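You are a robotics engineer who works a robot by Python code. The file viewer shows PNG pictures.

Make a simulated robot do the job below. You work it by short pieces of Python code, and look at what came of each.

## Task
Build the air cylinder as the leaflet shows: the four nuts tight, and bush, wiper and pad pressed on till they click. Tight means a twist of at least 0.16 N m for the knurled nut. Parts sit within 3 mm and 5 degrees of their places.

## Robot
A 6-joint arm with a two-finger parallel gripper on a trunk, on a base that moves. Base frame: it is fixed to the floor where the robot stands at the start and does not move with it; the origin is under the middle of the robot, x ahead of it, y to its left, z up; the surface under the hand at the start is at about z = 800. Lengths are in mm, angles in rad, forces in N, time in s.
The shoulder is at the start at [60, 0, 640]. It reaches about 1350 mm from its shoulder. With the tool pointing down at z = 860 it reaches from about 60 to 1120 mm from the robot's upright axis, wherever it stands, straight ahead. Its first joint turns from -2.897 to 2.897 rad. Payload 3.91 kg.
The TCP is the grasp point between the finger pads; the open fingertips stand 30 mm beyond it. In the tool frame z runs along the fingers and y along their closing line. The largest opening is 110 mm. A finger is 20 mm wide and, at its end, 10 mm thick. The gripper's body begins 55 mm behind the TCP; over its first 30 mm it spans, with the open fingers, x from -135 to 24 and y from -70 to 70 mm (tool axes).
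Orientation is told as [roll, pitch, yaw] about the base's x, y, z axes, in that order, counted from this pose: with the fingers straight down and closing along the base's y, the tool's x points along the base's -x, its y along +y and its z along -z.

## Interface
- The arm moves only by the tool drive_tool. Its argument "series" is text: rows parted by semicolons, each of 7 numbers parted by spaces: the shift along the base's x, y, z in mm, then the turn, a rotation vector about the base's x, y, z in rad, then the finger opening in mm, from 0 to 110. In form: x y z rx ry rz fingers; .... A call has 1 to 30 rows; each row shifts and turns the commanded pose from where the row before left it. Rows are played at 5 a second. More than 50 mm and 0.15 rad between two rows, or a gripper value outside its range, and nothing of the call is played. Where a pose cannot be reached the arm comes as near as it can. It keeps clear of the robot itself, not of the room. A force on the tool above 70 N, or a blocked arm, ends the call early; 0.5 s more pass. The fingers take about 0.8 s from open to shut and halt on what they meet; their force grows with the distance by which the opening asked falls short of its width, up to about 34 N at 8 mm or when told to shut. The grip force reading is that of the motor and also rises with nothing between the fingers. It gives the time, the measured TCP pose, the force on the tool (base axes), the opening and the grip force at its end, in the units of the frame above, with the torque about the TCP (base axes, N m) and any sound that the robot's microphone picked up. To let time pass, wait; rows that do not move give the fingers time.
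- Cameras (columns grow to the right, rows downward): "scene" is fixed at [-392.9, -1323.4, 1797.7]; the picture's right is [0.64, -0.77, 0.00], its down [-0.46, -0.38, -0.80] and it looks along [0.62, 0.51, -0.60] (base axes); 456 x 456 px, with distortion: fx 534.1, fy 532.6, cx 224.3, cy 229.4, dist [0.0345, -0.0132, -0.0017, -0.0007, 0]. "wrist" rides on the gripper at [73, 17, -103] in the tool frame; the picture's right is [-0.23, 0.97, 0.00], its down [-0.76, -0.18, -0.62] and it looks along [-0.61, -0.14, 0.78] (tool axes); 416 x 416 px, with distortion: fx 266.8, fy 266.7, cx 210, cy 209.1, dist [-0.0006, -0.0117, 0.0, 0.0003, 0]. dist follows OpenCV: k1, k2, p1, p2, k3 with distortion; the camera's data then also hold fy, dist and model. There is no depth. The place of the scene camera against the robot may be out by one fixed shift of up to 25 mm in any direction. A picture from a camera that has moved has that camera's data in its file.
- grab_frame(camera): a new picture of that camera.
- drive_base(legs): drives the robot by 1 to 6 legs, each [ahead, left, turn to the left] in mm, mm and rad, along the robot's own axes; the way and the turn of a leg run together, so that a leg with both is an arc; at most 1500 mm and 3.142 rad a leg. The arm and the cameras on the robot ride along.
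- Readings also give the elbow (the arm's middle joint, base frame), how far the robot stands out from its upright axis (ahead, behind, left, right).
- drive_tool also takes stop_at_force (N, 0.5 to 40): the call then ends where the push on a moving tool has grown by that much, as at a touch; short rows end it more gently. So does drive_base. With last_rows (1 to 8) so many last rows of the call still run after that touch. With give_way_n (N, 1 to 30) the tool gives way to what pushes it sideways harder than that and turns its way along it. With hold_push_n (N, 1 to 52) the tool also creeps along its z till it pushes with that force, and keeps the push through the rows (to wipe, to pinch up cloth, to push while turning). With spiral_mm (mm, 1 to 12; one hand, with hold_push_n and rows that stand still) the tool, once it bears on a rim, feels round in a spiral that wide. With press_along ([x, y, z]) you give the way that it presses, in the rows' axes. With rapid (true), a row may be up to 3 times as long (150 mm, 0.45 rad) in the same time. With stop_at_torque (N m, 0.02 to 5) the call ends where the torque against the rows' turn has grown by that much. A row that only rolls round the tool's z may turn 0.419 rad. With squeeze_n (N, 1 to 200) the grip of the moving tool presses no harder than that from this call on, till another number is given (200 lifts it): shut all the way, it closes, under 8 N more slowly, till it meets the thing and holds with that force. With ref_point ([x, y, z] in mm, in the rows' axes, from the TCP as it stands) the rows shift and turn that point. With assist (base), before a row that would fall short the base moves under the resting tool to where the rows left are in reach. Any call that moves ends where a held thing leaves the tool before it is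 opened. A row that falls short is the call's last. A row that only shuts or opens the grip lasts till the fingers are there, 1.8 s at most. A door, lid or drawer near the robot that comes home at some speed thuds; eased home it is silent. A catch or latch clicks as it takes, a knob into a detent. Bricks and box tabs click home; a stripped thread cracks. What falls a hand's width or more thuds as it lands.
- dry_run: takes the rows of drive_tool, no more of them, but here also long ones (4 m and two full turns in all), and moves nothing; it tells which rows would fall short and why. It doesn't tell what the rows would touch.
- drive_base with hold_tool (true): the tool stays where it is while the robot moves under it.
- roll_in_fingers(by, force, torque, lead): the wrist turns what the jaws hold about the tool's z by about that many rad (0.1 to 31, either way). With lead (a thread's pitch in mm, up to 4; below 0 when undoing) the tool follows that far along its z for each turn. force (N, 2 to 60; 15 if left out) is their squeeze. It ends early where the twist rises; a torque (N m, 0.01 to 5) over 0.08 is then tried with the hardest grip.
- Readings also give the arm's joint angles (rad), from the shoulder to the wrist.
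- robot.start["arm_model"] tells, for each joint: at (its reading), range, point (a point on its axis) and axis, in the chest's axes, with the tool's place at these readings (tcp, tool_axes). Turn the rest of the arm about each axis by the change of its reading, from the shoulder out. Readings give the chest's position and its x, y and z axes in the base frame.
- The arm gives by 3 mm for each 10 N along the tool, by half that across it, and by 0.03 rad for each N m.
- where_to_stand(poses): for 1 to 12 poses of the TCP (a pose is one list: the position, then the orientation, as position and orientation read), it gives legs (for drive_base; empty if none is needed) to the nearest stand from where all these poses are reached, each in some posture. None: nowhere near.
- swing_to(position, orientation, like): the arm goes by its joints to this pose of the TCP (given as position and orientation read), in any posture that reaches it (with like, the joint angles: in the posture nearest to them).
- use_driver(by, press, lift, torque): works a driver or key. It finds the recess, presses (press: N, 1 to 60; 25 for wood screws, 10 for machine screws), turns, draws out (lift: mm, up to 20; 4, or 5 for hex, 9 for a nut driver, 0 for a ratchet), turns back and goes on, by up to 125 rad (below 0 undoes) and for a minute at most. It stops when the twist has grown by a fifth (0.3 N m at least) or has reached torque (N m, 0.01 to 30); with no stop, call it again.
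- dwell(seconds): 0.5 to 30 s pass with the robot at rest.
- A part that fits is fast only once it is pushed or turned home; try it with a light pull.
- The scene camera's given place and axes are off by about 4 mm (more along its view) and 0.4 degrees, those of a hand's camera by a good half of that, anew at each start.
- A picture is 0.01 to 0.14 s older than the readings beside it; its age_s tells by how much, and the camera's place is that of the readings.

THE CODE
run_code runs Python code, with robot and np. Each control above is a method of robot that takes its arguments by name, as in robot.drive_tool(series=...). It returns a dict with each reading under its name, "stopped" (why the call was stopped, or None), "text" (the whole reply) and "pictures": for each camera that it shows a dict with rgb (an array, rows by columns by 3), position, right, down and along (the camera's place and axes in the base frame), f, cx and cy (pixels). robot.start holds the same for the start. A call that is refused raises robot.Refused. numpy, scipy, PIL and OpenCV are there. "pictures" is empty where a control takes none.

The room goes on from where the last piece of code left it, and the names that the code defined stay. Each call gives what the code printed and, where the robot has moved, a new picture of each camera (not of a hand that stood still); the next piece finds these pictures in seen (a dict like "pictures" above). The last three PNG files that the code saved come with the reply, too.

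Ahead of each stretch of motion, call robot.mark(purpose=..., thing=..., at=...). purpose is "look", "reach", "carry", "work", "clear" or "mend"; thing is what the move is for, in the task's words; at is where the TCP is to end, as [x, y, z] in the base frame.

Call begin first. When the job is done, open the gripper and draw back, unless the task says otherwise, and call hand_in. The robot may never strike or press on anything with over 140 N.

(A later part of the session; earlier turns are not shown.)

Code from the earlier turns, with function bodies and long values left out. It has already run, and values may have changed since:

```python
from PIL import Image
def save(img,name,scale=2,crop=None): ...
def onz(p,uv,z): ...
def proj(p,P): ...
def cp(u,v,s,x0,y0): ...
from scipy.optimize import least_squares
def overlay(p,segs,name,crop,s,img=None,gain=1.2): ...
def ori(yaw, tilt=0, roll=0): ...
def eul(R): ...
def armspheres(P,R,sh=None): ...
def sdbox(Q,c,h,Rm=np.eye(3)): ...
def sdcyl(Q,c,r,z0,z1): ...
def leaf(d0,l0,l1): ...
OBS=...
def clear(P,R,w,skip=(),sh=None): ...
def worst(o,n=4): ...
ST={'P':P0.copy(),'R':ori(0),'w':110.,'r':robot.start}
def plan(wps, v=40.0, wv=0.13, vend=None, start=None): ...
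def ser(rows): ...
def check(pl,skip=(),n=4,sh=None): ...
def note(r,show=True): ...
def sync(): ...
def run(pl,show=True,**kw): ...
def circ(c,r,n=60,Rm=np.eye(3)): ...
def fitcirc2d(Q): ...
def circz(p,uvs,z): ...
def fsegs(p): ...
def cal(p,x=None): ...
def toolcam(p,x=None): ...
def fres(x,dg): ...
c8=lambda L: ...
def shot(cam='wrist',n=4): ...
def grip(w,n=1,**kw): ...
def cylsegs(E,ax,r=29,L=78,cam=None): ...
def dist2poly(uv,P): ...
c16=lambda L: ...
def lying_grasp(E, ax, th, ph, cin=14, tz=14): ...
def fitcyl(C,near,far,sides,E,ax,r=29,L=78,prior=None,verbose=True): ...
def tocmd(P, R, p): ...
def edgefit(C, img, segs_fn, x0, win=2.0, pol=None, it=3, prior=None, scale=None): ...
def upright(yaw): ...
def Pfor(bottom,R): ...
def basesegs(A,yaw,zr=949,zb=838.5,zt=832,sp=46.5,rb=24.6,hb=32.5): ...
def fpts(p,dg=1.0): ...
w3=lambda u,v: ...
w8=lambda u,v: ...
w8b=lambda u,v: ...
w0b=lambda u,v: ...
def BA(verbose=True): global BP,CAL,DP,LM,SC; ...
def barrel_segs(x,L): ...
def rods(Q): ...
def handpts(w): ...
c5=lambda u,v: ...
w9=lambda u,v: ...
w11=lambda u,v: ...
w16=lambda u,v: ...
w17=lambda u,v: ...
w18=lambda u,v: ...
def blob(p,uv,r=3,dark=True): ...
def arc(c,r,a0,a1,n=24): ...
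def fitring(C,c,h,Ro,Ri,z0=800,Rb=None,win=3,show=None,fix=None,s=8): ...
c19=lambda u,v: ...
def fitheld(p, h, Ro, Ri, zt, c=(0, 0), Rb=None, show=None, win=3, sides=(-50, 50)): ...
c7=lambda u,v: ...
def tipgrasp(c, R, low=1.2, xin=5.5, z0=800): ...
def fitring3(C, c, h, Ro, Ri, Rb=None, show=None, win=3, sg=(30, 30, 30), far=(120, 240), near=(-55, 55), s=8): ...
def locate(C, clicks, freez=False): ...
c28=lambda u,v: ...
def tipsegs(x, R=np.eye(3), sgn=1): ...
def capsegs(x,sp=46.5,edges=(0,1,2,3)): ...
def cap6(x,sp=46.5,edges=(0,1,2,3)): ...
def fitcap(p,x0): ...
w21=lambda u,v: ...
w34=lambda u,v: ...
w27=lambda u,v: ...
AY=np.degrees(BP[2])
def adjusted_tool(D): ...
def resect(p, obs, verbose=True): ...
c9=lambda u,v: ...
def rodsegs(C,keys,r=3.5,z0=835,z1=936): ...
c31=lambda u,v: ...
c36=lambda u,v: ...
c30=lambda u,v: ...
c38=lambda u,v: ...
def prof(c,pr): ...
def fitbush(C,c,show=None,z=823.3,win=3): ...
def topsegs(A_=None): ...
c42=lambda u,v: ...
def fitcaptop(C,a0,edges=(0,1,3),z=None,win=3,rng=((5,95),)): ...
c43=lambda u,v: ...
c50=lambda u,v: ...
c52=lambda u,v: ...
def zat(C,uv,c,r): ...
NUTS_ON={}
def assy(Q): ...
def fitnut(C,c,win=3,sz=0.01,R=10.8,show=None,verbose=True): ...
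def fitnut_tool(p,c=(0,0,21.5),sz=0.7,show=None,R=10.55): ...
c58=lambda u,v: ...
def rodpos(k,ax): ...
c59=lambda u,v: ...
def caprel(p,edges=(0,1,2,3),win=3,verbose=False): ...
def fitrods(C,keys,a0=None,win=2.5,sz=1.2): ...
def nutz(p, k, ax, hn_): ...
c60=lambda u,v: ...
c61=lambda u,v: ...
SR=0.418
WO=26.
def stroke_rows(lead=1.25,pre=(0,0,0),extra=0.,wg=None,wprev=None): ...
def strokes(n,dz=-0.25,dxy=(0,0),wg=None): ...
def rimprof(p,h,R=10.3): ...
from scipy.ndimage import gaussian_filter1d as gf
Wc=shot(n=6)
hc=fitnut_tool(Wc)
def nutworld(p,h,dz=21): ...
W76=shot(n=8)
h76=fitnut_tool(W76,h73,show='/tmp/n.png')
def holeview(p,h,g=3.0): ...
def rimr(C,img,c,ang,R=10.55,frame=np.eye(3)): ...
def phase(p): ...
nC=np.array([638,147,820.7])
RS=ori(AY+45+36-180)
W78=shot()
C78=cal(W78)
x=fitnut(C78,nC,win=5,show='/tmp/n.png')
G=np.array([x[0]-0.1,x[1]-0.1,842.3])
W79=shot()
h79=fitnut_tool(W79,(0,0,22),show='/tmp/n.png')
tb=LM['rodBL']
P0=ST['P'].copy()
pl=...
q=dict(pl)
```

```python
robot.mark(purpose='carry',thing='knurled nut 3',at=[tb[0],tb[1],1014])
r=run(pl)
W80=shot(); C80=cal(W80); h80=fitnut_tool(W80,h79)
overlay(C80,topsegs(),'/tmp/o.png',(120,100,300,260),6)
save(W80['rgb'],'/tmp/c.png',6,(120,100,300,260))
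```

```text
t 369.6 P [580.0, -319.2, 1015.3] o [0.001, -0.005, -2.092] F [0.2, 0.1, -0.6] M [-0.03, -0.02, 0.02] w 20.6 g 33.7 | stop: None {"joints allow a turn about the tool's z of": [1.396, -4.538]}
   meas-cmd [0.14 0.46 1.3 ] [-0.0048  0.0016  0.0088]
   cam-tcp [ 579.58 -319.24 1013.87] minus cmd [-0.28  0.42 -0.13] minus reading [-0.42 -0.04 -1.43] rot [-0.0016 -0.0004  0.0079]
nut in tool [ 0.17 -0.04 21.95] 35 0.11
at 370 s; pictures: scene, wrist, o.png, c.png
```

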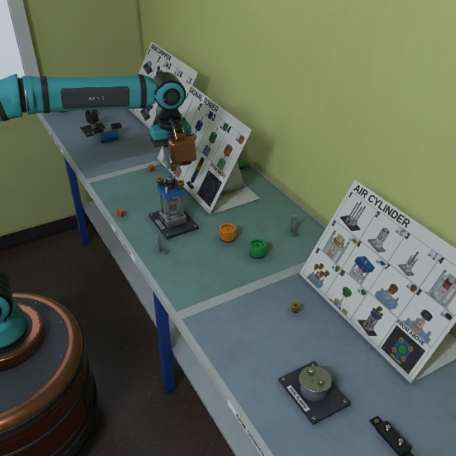

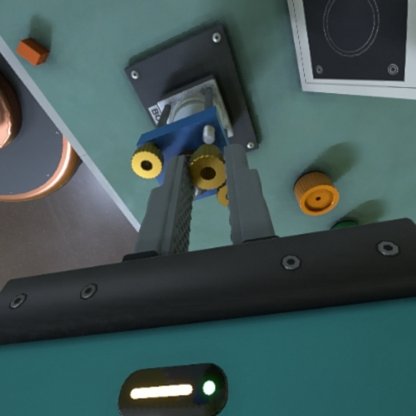

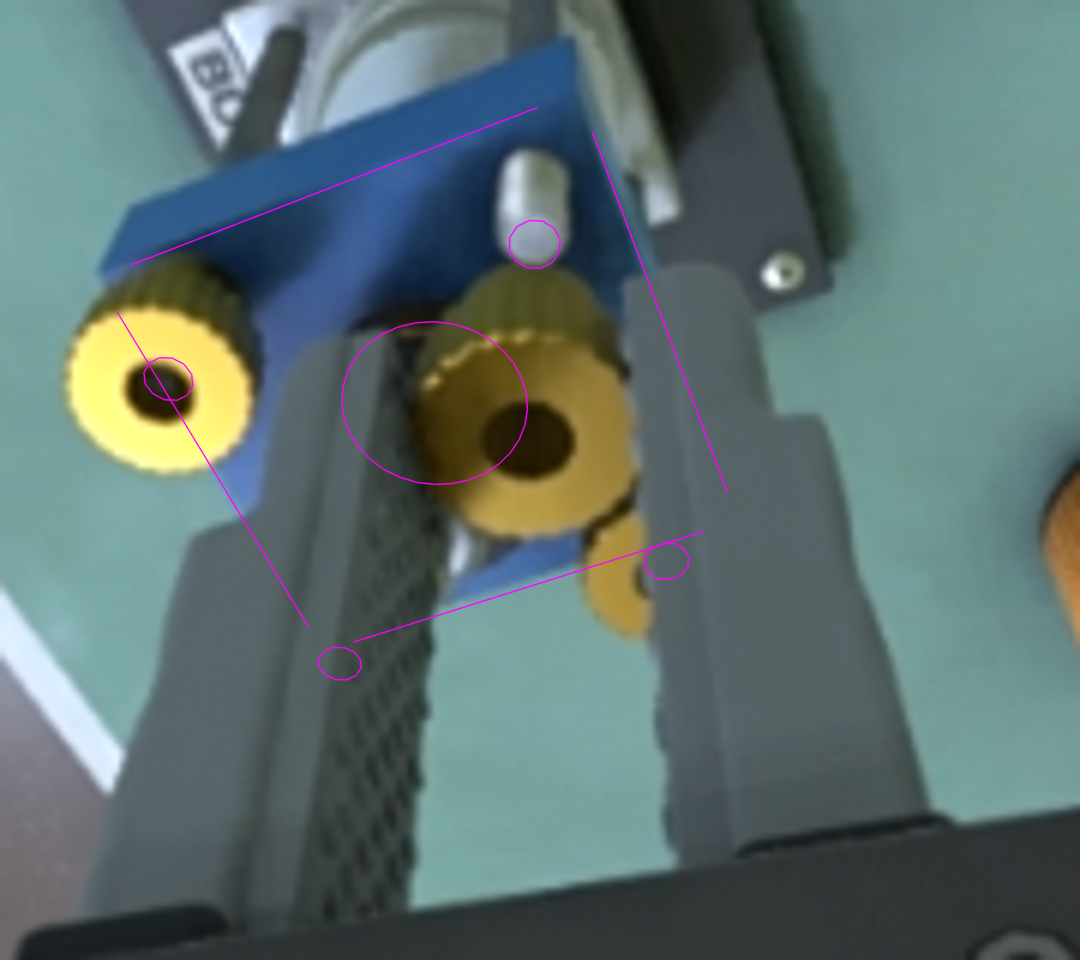

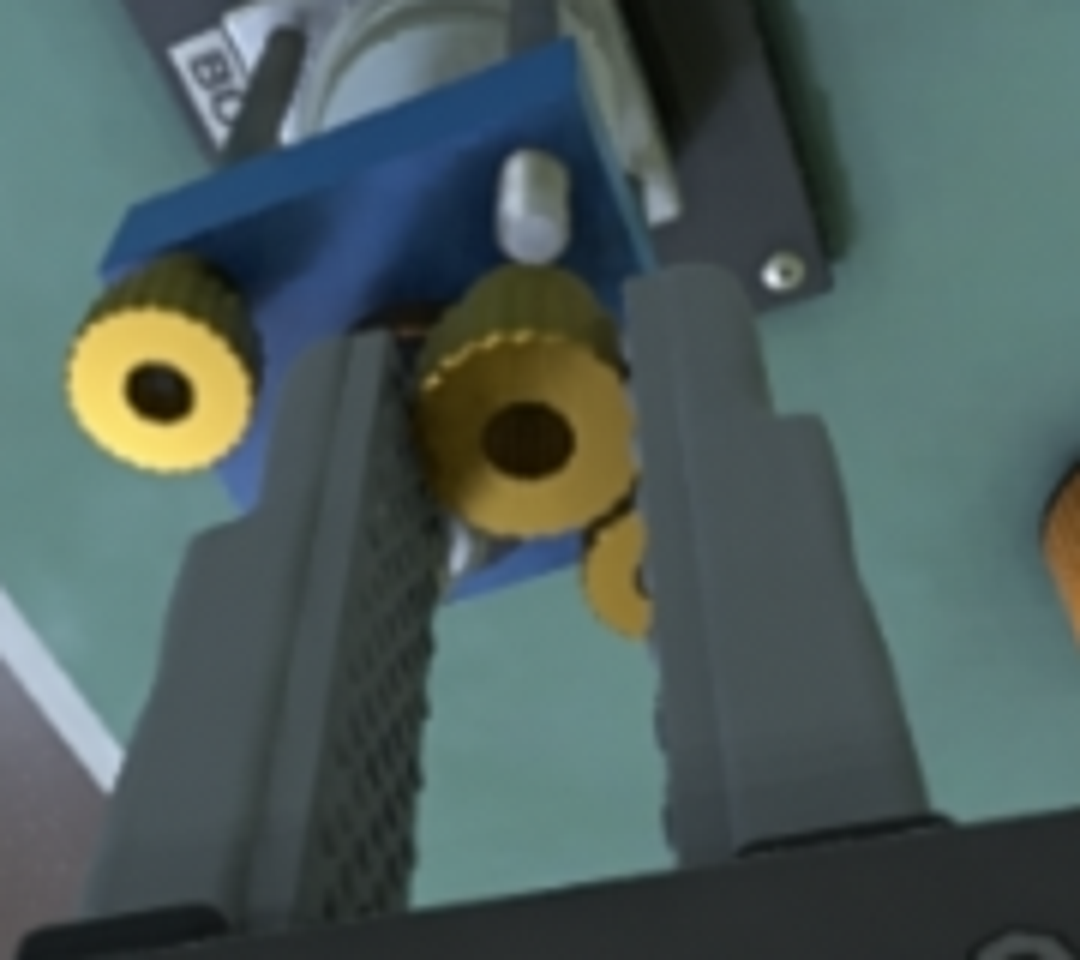

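```python
t1=onz(C80,cp(534,237,6,120,100),949.3); xf=fitnut(C80,np.r_[LM['rodFL'][:2],953.9],R=10.55)
print('BL top',t1,'off',t1-LM['rodBL'],'FL off',xf[:2]-LM['rodFL'][:2])
nb=nutworld(W80,h80); print('nut bottom',nb, 'corr',t1-nb)
# check the height scale with the plate's screws
for k in ['scrFL','scrBL','scrBR']: print(k,proj(C80,LM[k])[0])
for nme,uv in [('scrBL',None)]: pass
overlay(C80,[[LM[k]] for k in ['scrFL','scrBL','scrBR']],'/tmp/o.png',(110,20,280,170),6)
```

```text
nut [ 536.88 -302.12  953.9    10.44    3.96] 39 0.01
BL top [ 580.41577598 -318.93819004  949.3       ] off [0.55494065 0.72458816 0.00506614] FL off [0.37115852 0.57946871]
nut bottom [ 579.64829981 -319.14671569  970.9103778 ] corr [  0.76747617   0.20852565 -21.6103778 ]
scrFL [134.00680355  76.67421331]
scrBL [215.92722588  37.74376715]
scrBR [250.72587181 145.44018943]
at 370 s; pictures: o.png
```

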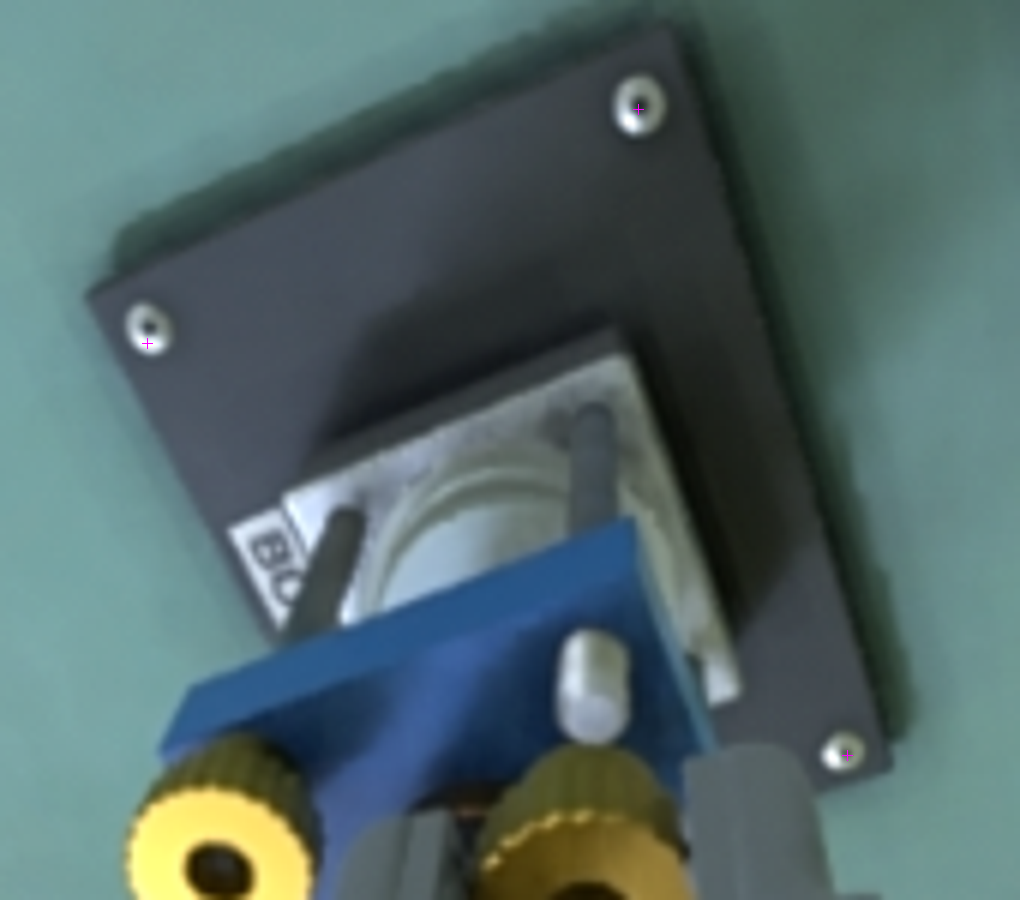

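```python
robot.mark(purpose='carry',thing='knurled nut 3',at=[580.3,-319.4,981.5])
rows=[[0.35,0,-5,0,0,0,0],[0.25,0.05,-6,0,0,0,0],[0,0,-4.5,0,0,0,0]]+[[0,0,-2.5,0,0,0,0]]*9
r=run(rows,stop_at_force=4)
W81=shot(); C81=cal(W81); h81=fitnut_tool(W81,h80); save(W81['rgb'],'/tmp/c.png',6,(110,100,290,260))
```

```text
t 372.6 P [579.9, -319.4, 982.2] o [0.0, -0.005, -2.092] F [-1.5, 0.5, 2.1] M [0.03, 0.03, -0.01] w 20.6 g 34.1 | stop: stopped in row 12: the force on the tool changed by as much as was asked; the commanded pose now lies on the row's line, as far along as the tool got {"joints allow a turn about the tool's z of": [1.396, -4.538], 'stopped in row 12': "the force on the tool changed by as much as was asked; the commanded pose now lies on the row's line, as far along as the tool got"}
   meas-cmd [0. 0. 0.] [0. 0. 0.]
   cam-tcp [ 580.22 -320.45  981.24] minus cmd [ 0.32 -1.05 -0.96] minus reading [ 0.32 -1.05 -0.96] rot [ 0.0037 -0.0004 -0.0009]
nut in tool [ 0.3  -0.03 21.81] 35 0.08
at 373 s; pictures: scene, wrist, c.png
```

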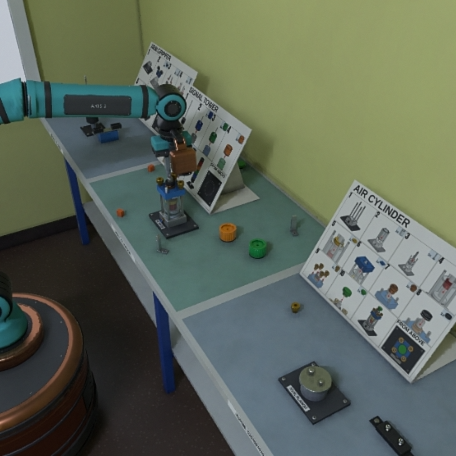

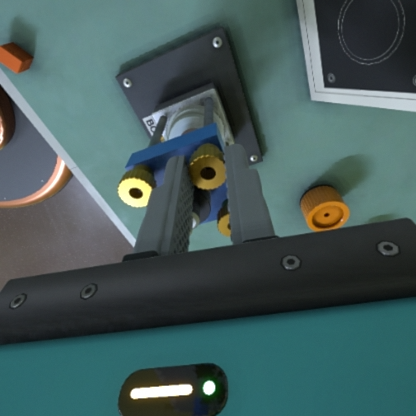

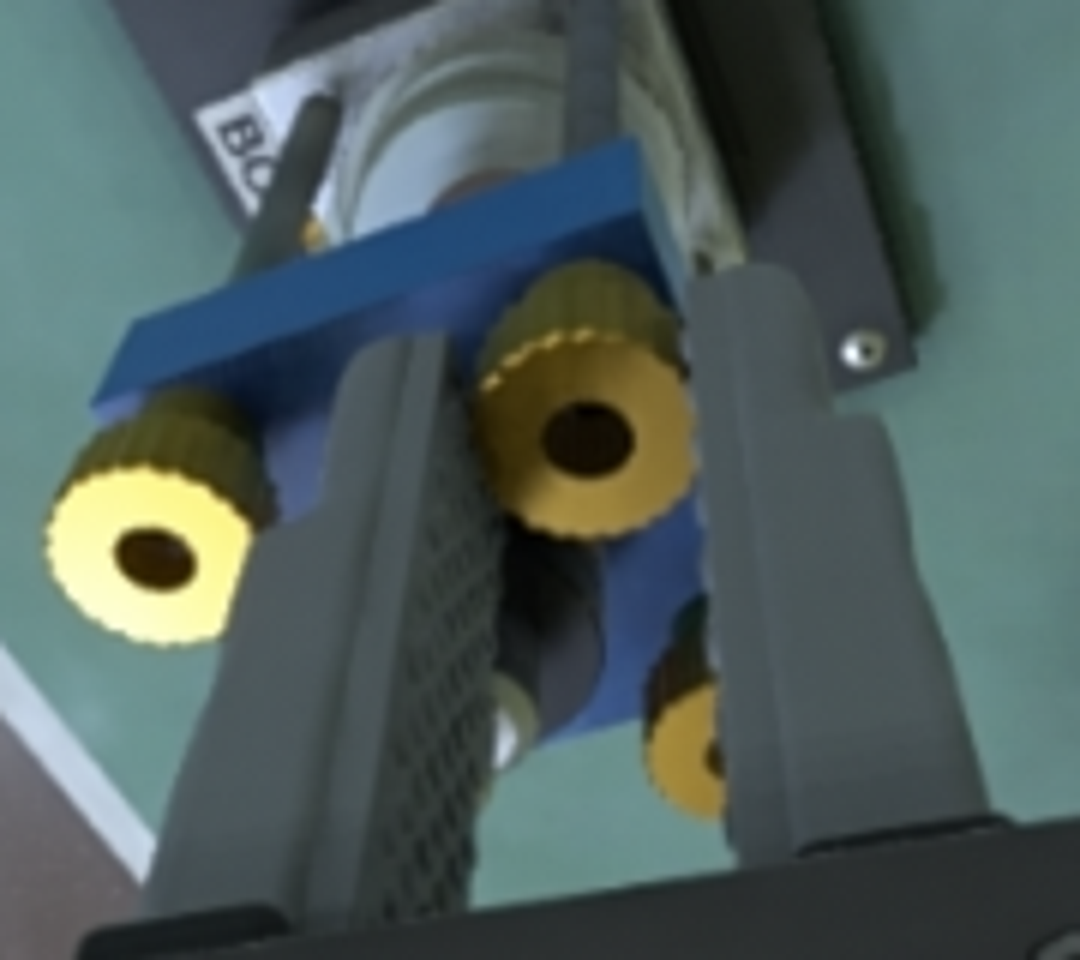

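```python
robot.mark(purpose='work',thing='knurled nut 3',at=[580.3,-319.4,978.5])
r=run([[0,0,-1.2,0,0,0,0]]+[[0,0,0,0,0,-SR,0]]*3+[[0,0,0,0,0,0,0]],stop_at_torque=0.14)
W82=shot(); C82=cal(W82); h82=fitnut_tool(W82,h81)
if not r['stopped']:
    for i in range(3):
        r=run(strokes(3,dz=-0.25),stop_at_torque=0.11)
        if r['stopped'] or abs(r['moment'][2])>0.08: break
W83=shot(); C83=cal(W83); h83=fitnut_tool(W83,h81)
im=np.hstack([np.array(Image.fromarray(p['rgb']).crop((150,100,320,260)).resize((680,640),Image.BICUBIC)) for p in (W82,W83)]); Image.fromarray(im).save('/tmp/cmp.png')
```

```text
t 374.0 P [580.0, -319.5, 982.0] o [0.0, -0.002, 2.942] F [-1.5, 0.3, 1.6] M [0.0, 0.0, 0.05] w 20.6 g 34.2 | stop: None {"joints allow a turn about the tool's z of": [0.175, -5.76]}
   meas-cmd [ 0.1 -0.1  1. ] [-0.0006 -0.0029  0.0048]
   cam-tcp [ 581.23 -320.25  981.01] minus cmd [ 1.33 -0.85  0.01] minus reading [ 1.23 -0.75 -0.99] rot [ 0.0004 -0.0025  0.0012]
nut in tool [ 0.36  0.05 21.72] 35 0.09
t 382.3 P [580.1, -318.8, 980.7] o [0.005, -0.003, 2.929] F [1.9, -2.3, 0.2] M [0.0, -0.04, 0.02] w 21.1 g 12.4 | stop: None {"joints allow a turn about the tool's z of": [0.175, -5.76]}
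   meas-cmd [0.2  0.6  0.45] [-0.0053 -0.0009 -0.0082]
t 390.7 P [581.5, -319.1, 980.4] o [0.002, 0.002, 2.936] F [1.1, -1.3, -0.4] M [-0.05, -0.07, 0.05] w 21.1 g 13.1 | stop: None {"joints allow a turn about the tool's z of": [0.175, -5.76]}
   meas-cmd [1.6 0.3 0.9] [-0.0034 -0.0064 -0.0012]
t 399.5 P [581.4, -319.7, 979.0] o [0.001, -0.007, 2.935] F [-1.9, 0.7, -0.2] M [-0.01, 0.03, 0.0] w 21.1 g 13.3 | stop: None {"joints allow a turn about the tool's z of": [0.175, -5.76]}
   meas-cmd [ 1.5  -0.3   0.25] [-0.0006  0.0022 -0.0022]
   cam-tcp [ 580.5  -320.07  978.42] minus cmd [ 0.6  -0.67 -0.33] minus reading [-0.9  -0.37 -0.58] rot [-0.0023  0.0004 -0.0042]
nut in tool [ 0.29 -0.07 21.55] 35 0.11
at 400 s; pictures: scene, wrist, cmp.png
```

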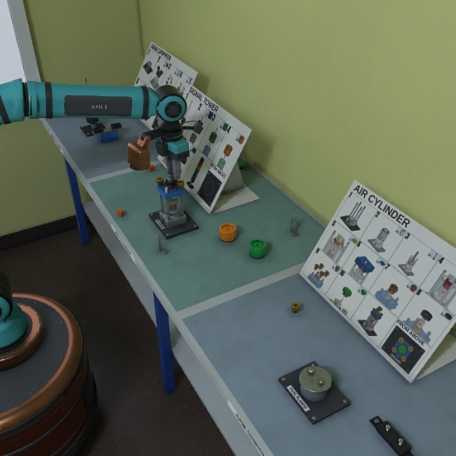

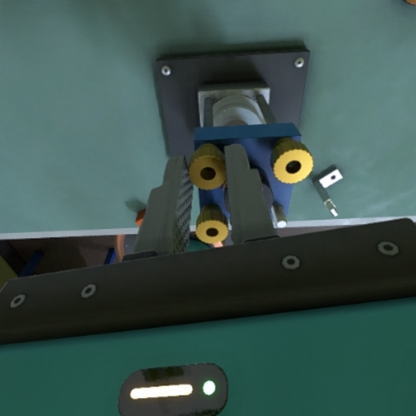

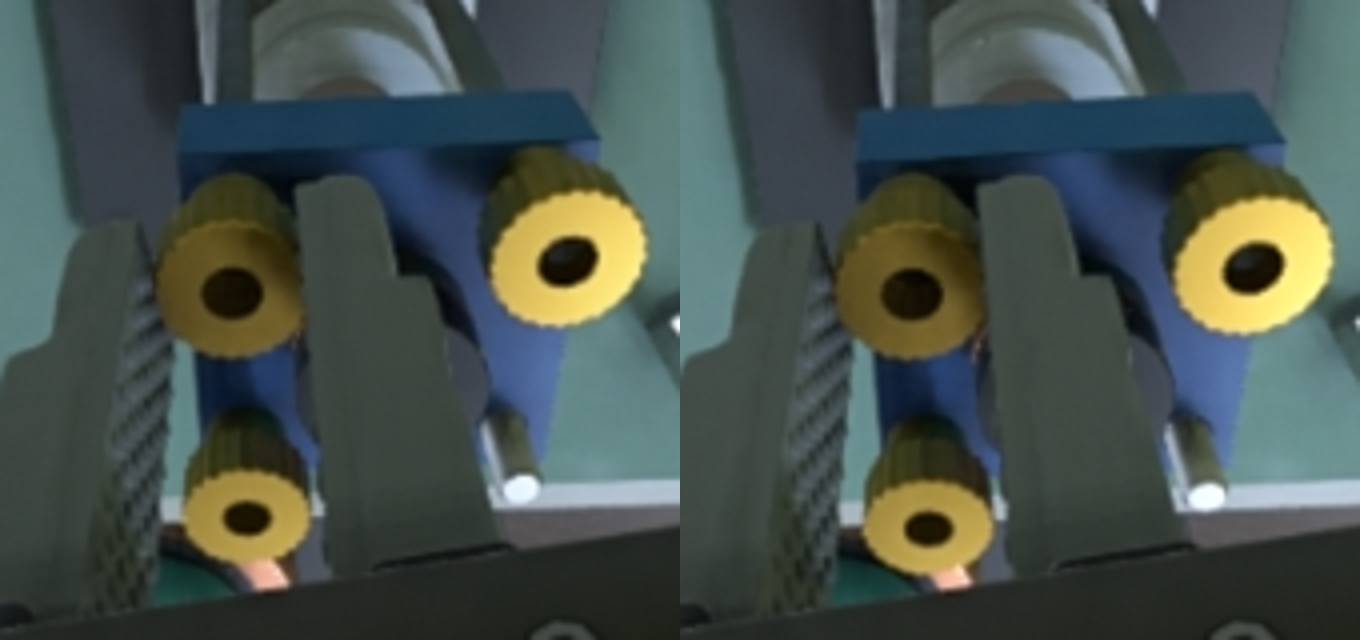

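```python
robot.mark(purpose='work',thing='knurled nut 3',at=[580.3,-319.4,976])
for n in (3,3,2,2):
    r=run(strokes(n,dz=-0.25),stop_at_torque=0.11)
    if r['stopped'] or abs(r['moment'][2])>0.08: break
W84=shot(n=8); C84=cal(W84); h84=fitnut_tool(W84,h81); print(phase(W84))
ims=[holeview(Wc,hc),holeview(W76,h76),holeview(W84,h84)]
Image.fromarray(np.clip(np.hstack(ims)*3,0,255).astype(np.uint8)).save('/tmp/cmp.png')
```

```text
t 408.4 P [581.9, -319.8, 978.7] o [0.001, -0.007, 2.937] F [-2.0, 0.8, -0.2] M [0.0, 0.05, 0.04] w 21.0 g 12.7 | stop: None {"joints allow a turn about the tool's z of": [0.175, -5.76]}
   meas-cmd [ 2.  -0.4  0.7] [-0.0006  0.0022 -0.0002]
t 417.0 P [580.3, -320.0, 977.8] o [-0.001, -0.004, 2.933] F [-0.8, 1.2, 0.4] M [-0.03, 0.05, 0.01] w 21.3 g 12.9 | stop: None {"joints allow a turn about the tool's z of": [0.175, -5.76]}
   meas-cmd [ 0.4  -0.6   0.55] [ 0.0008 -0.0012 -0.0042]
t 423.1 P [580.5, -319.9, 977.6] o [0.003, -0.006, 2.928] F [0.5, -2.9, -0.1] M [-0.06, -0.02, 0.03] w 20.8 g 12.5 | stop: None {"joints allow a turn about the tool's z of": [0.175, -5.76]}
   meas-cmd [ 0.6  -0.5   0.85] [-0.0027  0.0016 -0.0092]
t 428.5 P [580.7, -319.1, 976.6] o [0.004, -0.001, 2.933] F [1.0, -2.2, 0.1] M [-0.05, -0.07, 0.04] w 20.9 g 12.9 | stop: None {"joints allow a turn about the tool's z of": [0.175, -5.76]}
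   meas-cmd [0.8  0.3  0.35] [-0.0047 -0.0031 -0.0042]
   cam-tcp [ 580.28 -320.28  975.57] minus cmd [ 0.38 -0.88 -0.68] minus reading [-0.42 -1.18 -1.03] rot [-0.0044 -0.0038 -0.0057]
nut in tool [-0.12 -0.   21.5 ] 35 0.11
(np.float64(168.0), 'in hand', np.float64(5.1), 'in world', np.float64(12.9), 'amp', np.float64(0.01), 'x', np.float64(-0.13), 20.9)
at 429 s; pictures: scene, wrist, cmp.png
```

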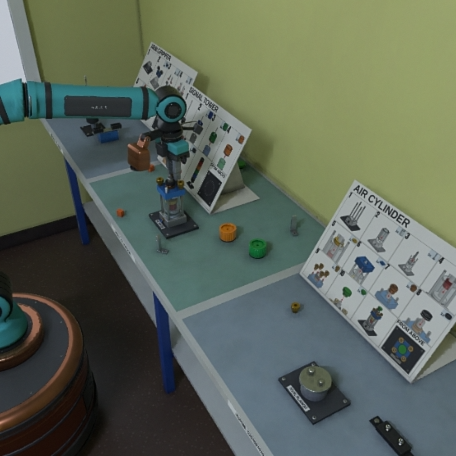

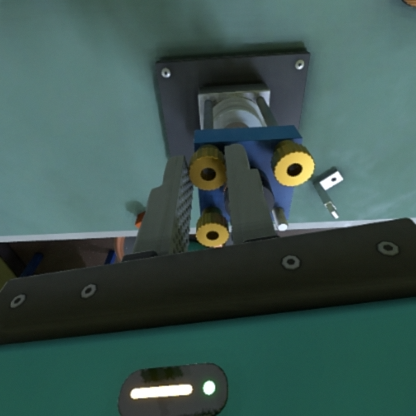

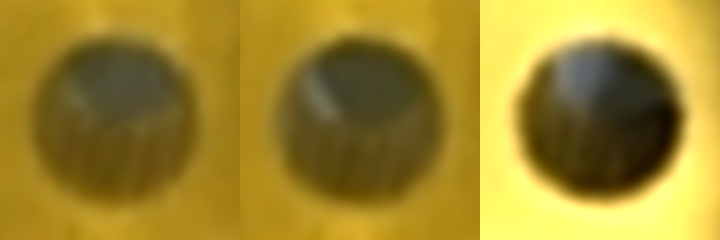

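```python
robot.mark(purpose='work',thing='knurled nut 3',at=[580.3,-319.4,976])
r=run([[0,0,-0.2,0,0,0,WO]]+[[0,0,0,0,0,SR,WO]]*3+[[0,0,0,0,0,0,WO],[0,0,0,0,0,0,0]])
r=run([[0,0,0,0,0,-0.1,0]]*3+[[0,0,0,0,0,-0.06,0]]*15+[[0,0,0,0,0,0,0]],stop_at_torque=0.22)
```

```text
t 430.7 P [580.6, -318.6, 976.8] o [0.002, -0.003, -2.093] F [-0.8, 0.8, 1.4] M [-0.01, -0.03, 0.01] w 20.7 g 33.6 | stop: None {'mean force': [0.09, 0.12, -0.02], "joints allow a turn about the tool's z of": [1.396, -4.538]}
   meas-cmd [0.7  0.8  0.75] [ 0.0007 -0.0027 -0.001 ]
t 434.6 P [580.8, -319.0, 976.7] o [-0.001, -0.007, -2.883] F [-2.4, 0.7, 0.7] M [0.01, 0.02, -0.16] w 20.5 g 33.7 | stop: stopped in row 12: the torque grew by the amount asked; the commanded pose is now the measured one {"joints allow a turn about the tool's z of": [0.524, -5.236], 'stopped in row 12': 'the torque grew by the amount asked; the commanded pose is now the measured one'}
   meas-cmd [0. 0. 0.] [0. 0. 0.]
at 435 s; pictures: scene, wrist
```

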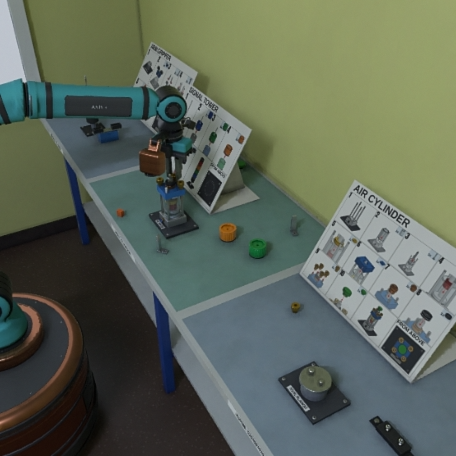

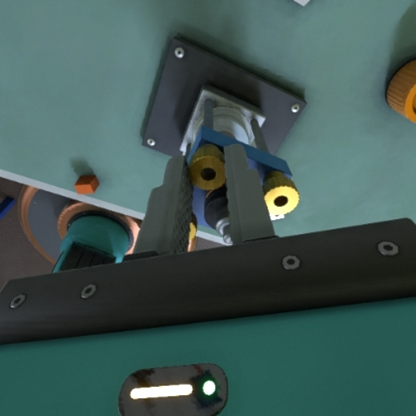

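```python
p0=shot(n=8); h0=fitnut_tool(p0,h84); prev=rimprof(p0,h0,10.6); prev-=gf(prev,40)
def slipcheck():
    global prev
    p=shot(n=6); h=fitnut_tool(p,(0,0,21.8)); q=rimprof(p,h,10.6); q-=gf(q,40)
    cc=[np.dot(prev[40:-40],np.roll(q,-s)[40:-40]) for s in range(-38,20)]; print('shift deg',(np.argmax(cc)-38)*.25,phase(p)); prev=q
r=run([[0,0,0,0,0,-0.03,0]]*3+[[0,0,0,0,0,-0.015,0]]*2+[[0,0,0,0,0,0,0]]); slipcheck()
for i in range(4):
    if r['moment'][2]>=0.24: break
    r=run([[0,0,0,0,0,-0.014,0]]*3+[[0,0,0,0,0,0,0]]); slipcheck()
```

```text
cam-tcp [ 580.1  -321.06  975.51] minus cmd [-0.7  -2.06 -1.19] minus reading [-0.7  -2.06 -1.19] rot [-0.      0.0011 -0.0013]
nut in tool [-0.19  0.03 21.75] 35 0.1
t 435.9 P [581.1, -319.0, 976.7] o [0.0, -0.011, -2.985] F [0.2, -2.5, 0.0] M [-0.04, -0.01, 0.36] w 20.5 g 34.1 | stop: None {"joints allow a turn about the tool's z of": [0.524, -5.411]}
   meas-cmd [0.3 0.  0. ] [-0.0016  0.0038  0.018 ]
   cam-tcp [ 580.63 -319.96  975.83] minus cmd [-0.17 -0.96 -0.87] minus reading [-0.47 -0.96 -0.87] rot [-0.0007  0.0014  0.0189]
nut in tool [-0.44  0.03 21.76] 34 0.1
shift deg -1.0 (np.float64(-171.0), 'in hand', np.float64(1.9), 'in world', np.float64(7.1), 'amp', np.float64(0.01), 'x', np.float64(-0.44), 20.5)
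at 436 s; pictures: scene, wrist
```

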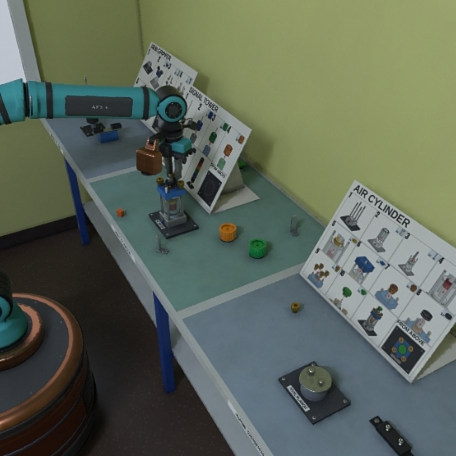

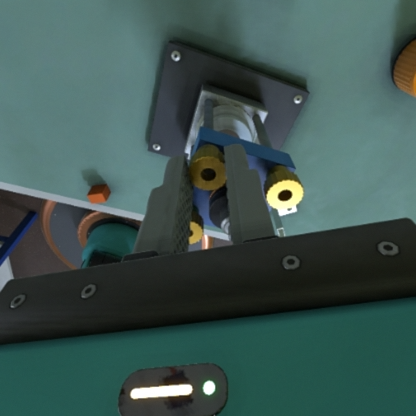

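```python
NUTS_ON['BL']=953.9
nD=np.array([464,-844,820.7]); P0=ST['P'].copy()
pl=plan([(P0+[0,0,24],None,30),(P0+[0,-10,50],None,34),(np.array([560,-420,1026.]),ori(-158),38),(np.array([490,-720,950.]),ori(-130),38),(np.r_[nD[:2],886],RS,38)],v=[22,30,42,47,42],start=(ST['P'],ST['R'],28))
m=check(pl); d=robot.dry_run(series=ser(list(pl['rows'])))['text']; print(d)
print([round(clear(Q,R,w)['assy/fing'],1) for Q,R,w in zip(pl['Q'],pl['R'],pl['W'])][:8])
if m>2 and 'every row' in d:
    robot.mark(purpose='clear',thing='knurled nut 3',at=(P0+[0,-10,50]).round(1).tolist())
    grip(28)
    robot.mark(purpose='reach',thing='knurled nut 4',at=[464,-844,886])
    r=run(pl)
    W85=shot(); C85=cal(W85); x=fitnut(C85,nD,win=5,show='/tmp/n.png')
```

```text
16 rows; clear [('assy/fing', 4.0), ('table/fing', 56.0), ('assy/body', 68.2), ('assy/box', 81.1)]
every row is in reach
[np.float64(4.0), np.float64(20.7), np.float64(27.8), np.float64(28.8), np.float64(47.1), np.float64(77.1), np.float64(118.1), np.float64(163.5)]
t 436.6 P [579.8, -318.5, 977.9] o [0.008, -0.008, -2.996] F [0.2, -0.2, 0.1] M [-0.03, 0.0, 0.0] w 28.4 g 0.0 | stop: None {'mean force': [0.5, -0.98, -0.71], "joints allow a turn about the tool's z of": [0.524, -5.411]}
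   meas-cmd [-1.   0.5  1.2] [-0.0091 -0.0003  0.0071]
t 440.2 P [464.7, -842.6, 886.0] o [0.004, 0.002, -2.093] F [0.1, -0.3, -0.3] M [0.01, -0.03, -0.01] w 37.6 g 0.0 | stop: None {"joints allow a turn about the tool's z of": [1.92, -3.84]}
   meas-cmd [0.7 1.4 0. ] [-0.0003 -0.0045  0.0078]
   cam-tcp [ 463.65 -843.73  886.32] minus cmd [-0.35  0.27  0.32] minus reading [-1.05 -1.13  0.32] rot [ 0.0012 -0.0062  0.0075]
nut [ 464.45 -844.85  820.7    10.43    4.15] 39 0.09
at 440 s; pictures: scene, wrist, n.png
```

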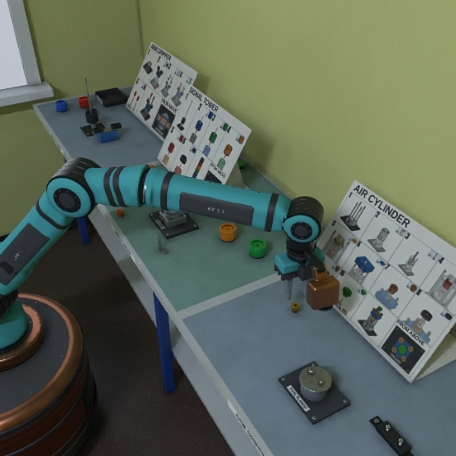

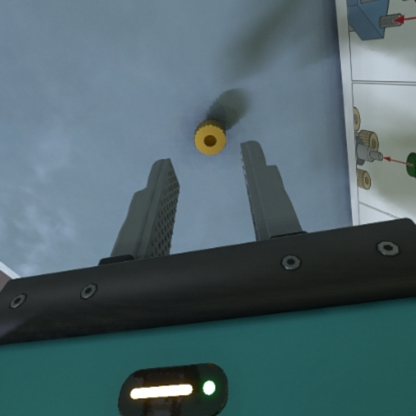

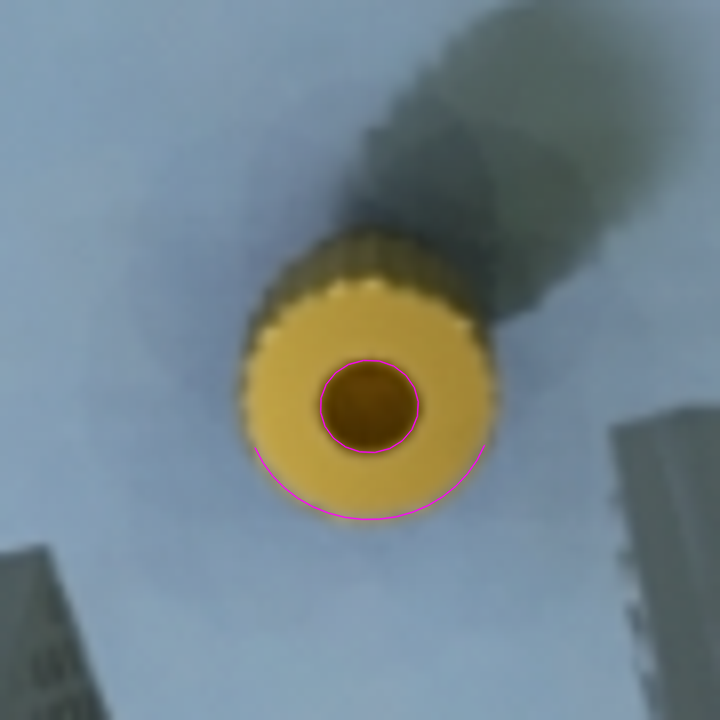

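```python
G=np.array([x[0]+0.1,x[1]-0.4,842.0])
robot.mark(purpose='reach',thing='knurled nut 4',at=G.round(1).tolist())
r=run(plan([(G,None,30)],v=18))
r=grip(0)
W86=shot(); h86=fitnut_tool(W86,(0,0,22),show='/tmp/n.png')
tb=LM['rodFR']; P0=ST['P'].copy()
pl=plan([(P0+[0,3,40],None,0),(np.array([492,-630,990.]),None,0),(np.array([515,-400,1030.]),RS,0),(np.r_[tb[:2],1028],RS,0),(np.r_[tb[:2],1014],RS,0)],v=[28,47,44,28,14])
q=dict(pl); q['W']=np.full(len(pl['W']),20.7); check(q)
print(min(OBS['assy']((Q+[0,0,-43])[None])[0] for Q in pl['Q']))
```

```text
t 441.5 P [465.0, -845.7, 842.6] o [0.002, 0.001, -2.093] F [-0.7, -0.5, 0.4] M [-0.04, 0.01, -0.05] w 29.5 g 0.0 | stop: None {"joints allow a turn about the tool's z of": [1.92, -3.84]}
   meas-cmd [ 0.45 -0.45  0.6 ] [-0.0001 -0.0022  0.0078]
t 442.1 P [465.4, -846.1, 842.1] o [0.002, 0.001, -2.093] F [-0.2, -0.6, 0.4] M [0.01, 0.02, 0.02] w 21.0 g 34.0 | stop: None {'mean force': [0.11, 0.17, -0.23], "joints allow a turn about the tool's z of": [1.92, -3.84]}
   meas-cmd [ 0.85 -0.85  0.1 ] [-0.0001 -0.0022  0.0078]
   cam-tcp [ 465.54 -845.92  839.75] minus cmd [ 0.98 -0.67 -2.25] minus reading [ 0.14  0.18 -2.35] rot [ 0.0034 -0.0012  0.0056]
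nut in tool [-0.44 -0.17 21.67] 35 0.1
19 rows; clear [('assy/fing', 16.1), ('table/fing', 24.4), ('tower_fix/box', 66.0), ('leafAC/fing', 78.1)]
21.999999999999886
at 442 s; pictures: scene, wrist, n.png
```

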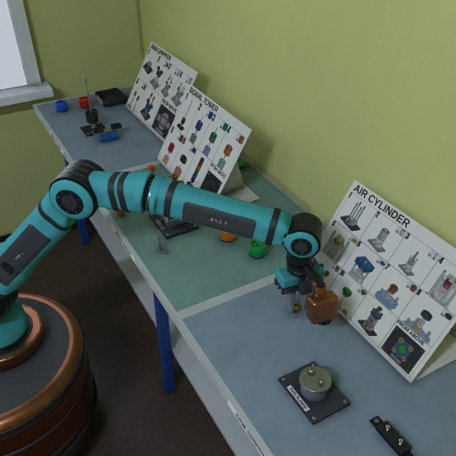

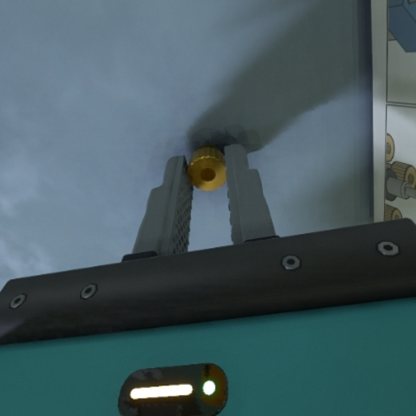

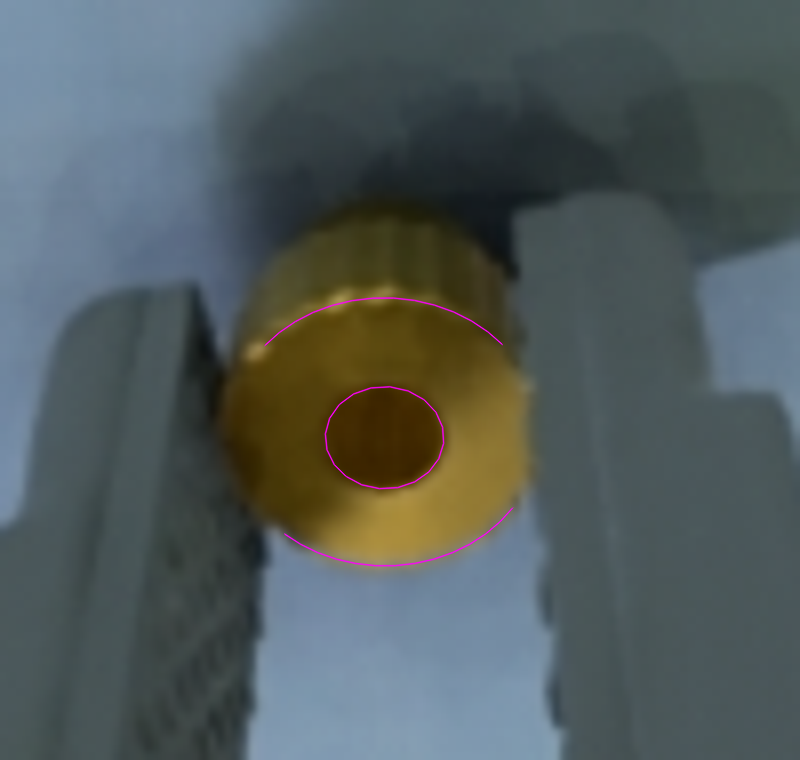

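```python
robot.mark(purpose='carry',thing='knurled nut 4',at=[tb[0],tb[1],1014])
r=run(pl)
W87=shot(); C87=cal(W87); h87=fitnut_tool(W87,h86)
overlay(C87,topsegs(),'/tmp/o.png',(130,0,330,200),5.5)
save(W87['rgb'],'/tmp/c.png',8,(150,80,280,200))
```

```text
t 446.3 P [520.0, -344.9, 1013.2] o [0.0, 0.002, -2.093] F [0.8, 0.7, -1.2] M [0.02, 0.04, -0.02] w 21.0 g 34.4 | stop: None {"joints allow a turn about the tool's z of": [1.571, -4.363]}
   meas-cmd [ 0.45  1.15 -0.8 ] [ 0.0017 -0.001   0.0078]
   cam-tcp [ 519.27 -347.82 1012.14] minus cmd [-0.28 -1.77 -1.86] minus reading [-0.73 -2.92 -1.06] rot [0.0051 0.0004 0.0073]
nut in tool [ 0.1  -0.12 20.8 ] 35 0.1
at 446 s; pictures: scene, wrist, o.png, c.png
```

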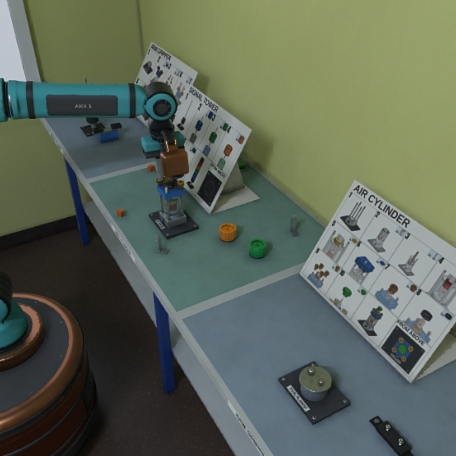

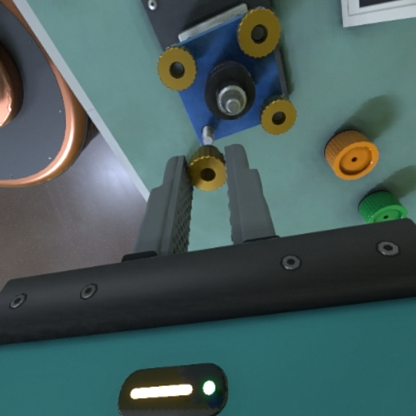

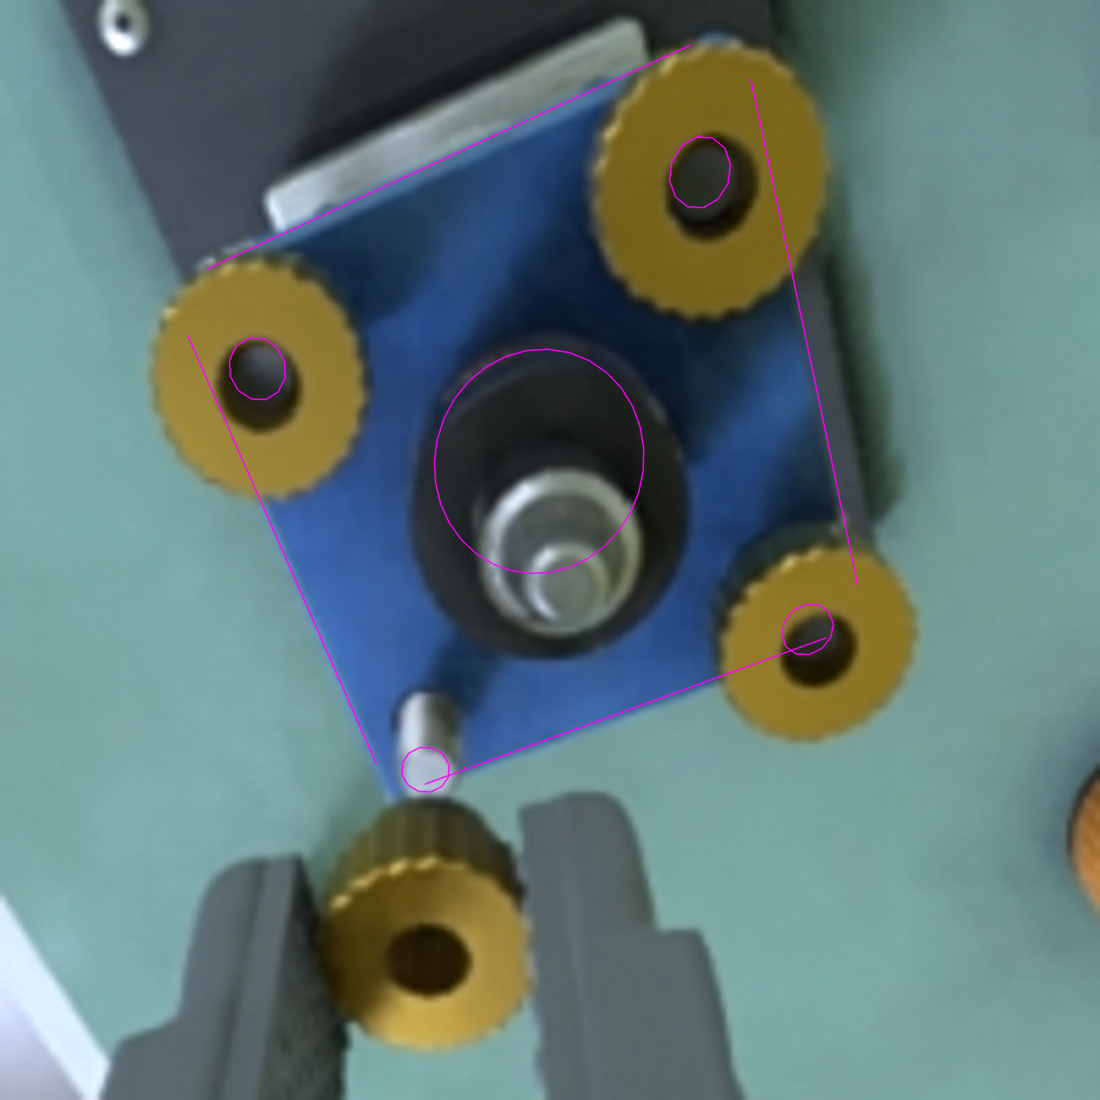

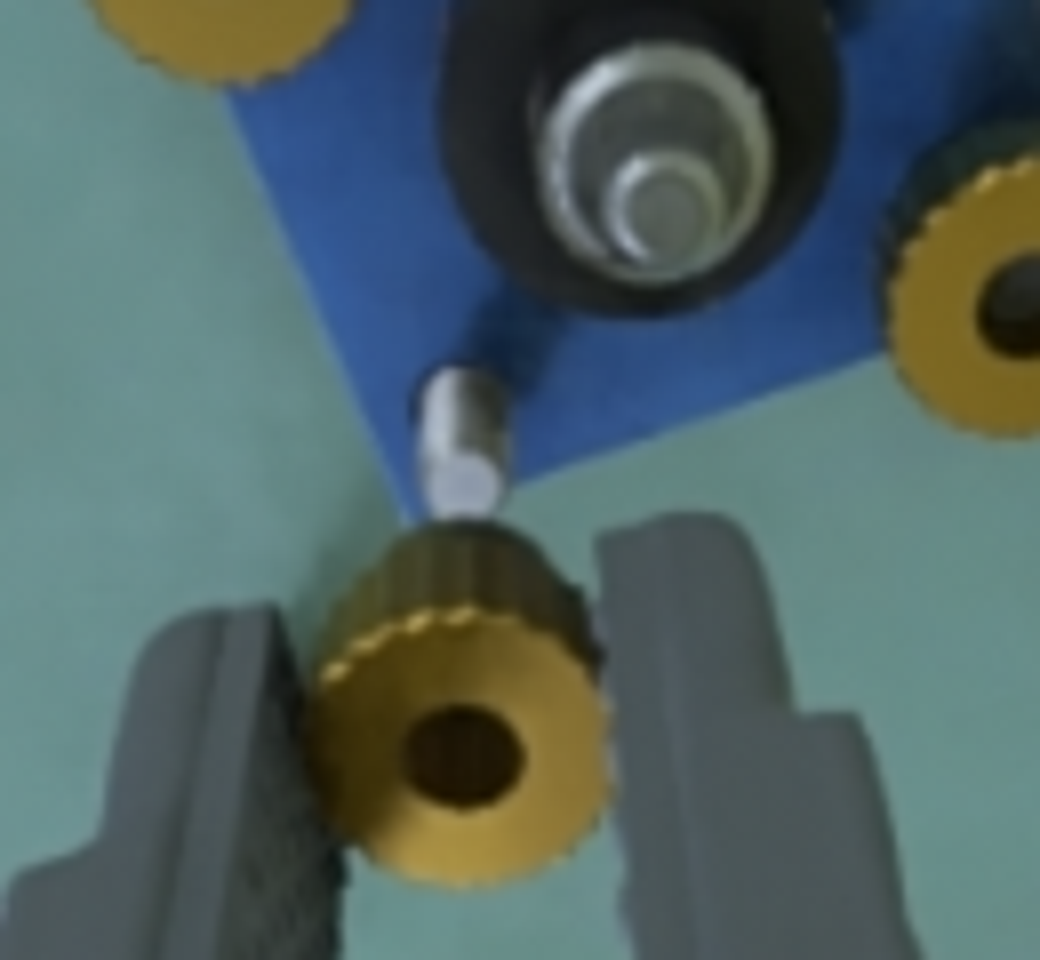

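```python
def axis_from_nuts(C,ks,zt=953.9,extra=None):
    obs={}
    for k in ks:
        xf=fitnut(C,np.r_[LM['rod'+k][:2],zt],R=10.55,verbose=False); obs[k]=proj(C,xf[:3])[0]
    def res(x):
        o=[(proj(C,np.r_[LM['rod'+k][:2]+x[:2],zt+x[2]])[0]-uv)/.2 for k,uv in obs.items()]
        if extra: o+=[(proj(C,LM['rod'+k]+x)[0]-uv)/.3 for k,uv in extra.items()]
        return np.r_[np.concatenate(o),x[2]/1.5]
    s=least_squares(res,np.zeros(3)); print('axis off',s.x.round(2),(s.fun[:-1]*.2).round(2)); return s.x
o=axis_from_nuts(C87,['FL','BL','BR'],extra={'FR':cp(466,487,8,150,80)})
nb=nutworld(W87,[0.05,-0.12,20.9]); print('corr',(LM['rodFR']+o-nb).round(2),'direct',(onz(C87,cp(466,487,8,150,80),949.3+o[2])-nb).round(2))
```

```text
axis off [-0.15 -0.96 -0.26] [ 0.05  0.14 -0.07 -0.09  0.06 -0.09 -0.04  0.06]
corr [  0.23   0.49 -21.21] direct [  0.3    0.52 -21.2 ]
at 446 s; pictures: none, as the robot has not moved
```

```python
robot.mark(purpose='carry',thing='knurled nut 4',at=[519.7,-345.8,980.5])
rows=[[0.15,0.25,-5,0,0,0,0],[0.1,0.2,-6,0,0,0,0],[0,0,-4.5,0,0,0,0]]+[[0,0,-2.5,0,0,0,0]]*9
r=run(rows,stop_at_force=4)
W88=shot(); C88=cal(W88); h88=fitnut_tool(W88,h87); save(W88['rgb'],'/tmp/c.png',5,(130,0,330,200))
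```

```text
t 449.3 P [519.1, -346.7, 979.8] o [0.0, 0.001, -2.093] F [-2.7, 0.6, -1.8] M [-0.03, -0.01, -0.02] w 21.0 g 34.5 | stop: stopped in row 12: the force on the tool changed by as much as was asked; the commanded pose now lies on the row's line, as far along as the tool got {"joints allow a turn about the tool's z of": [1.571, -4.363], 'stopped in row 12': "the force on the tool changed by as much as was asked; the commanded pose now lies on the row's line, as far along as the tool got"}
   meas-cmd [0. 0. 0.] [0. 0. 0.]
   cam-tcp [ 519.25 -346.49  979.09] minus cmd [ 0.15  0.21 -0.71] minus reading [ 0.15  0.21 -0.71] rot [ 0.0026  0.     -0.0006]
nut in tool [ 0.3   0.   20.61] 35 0.11
at 449 s; pictures: scene, wrist, c.png
```

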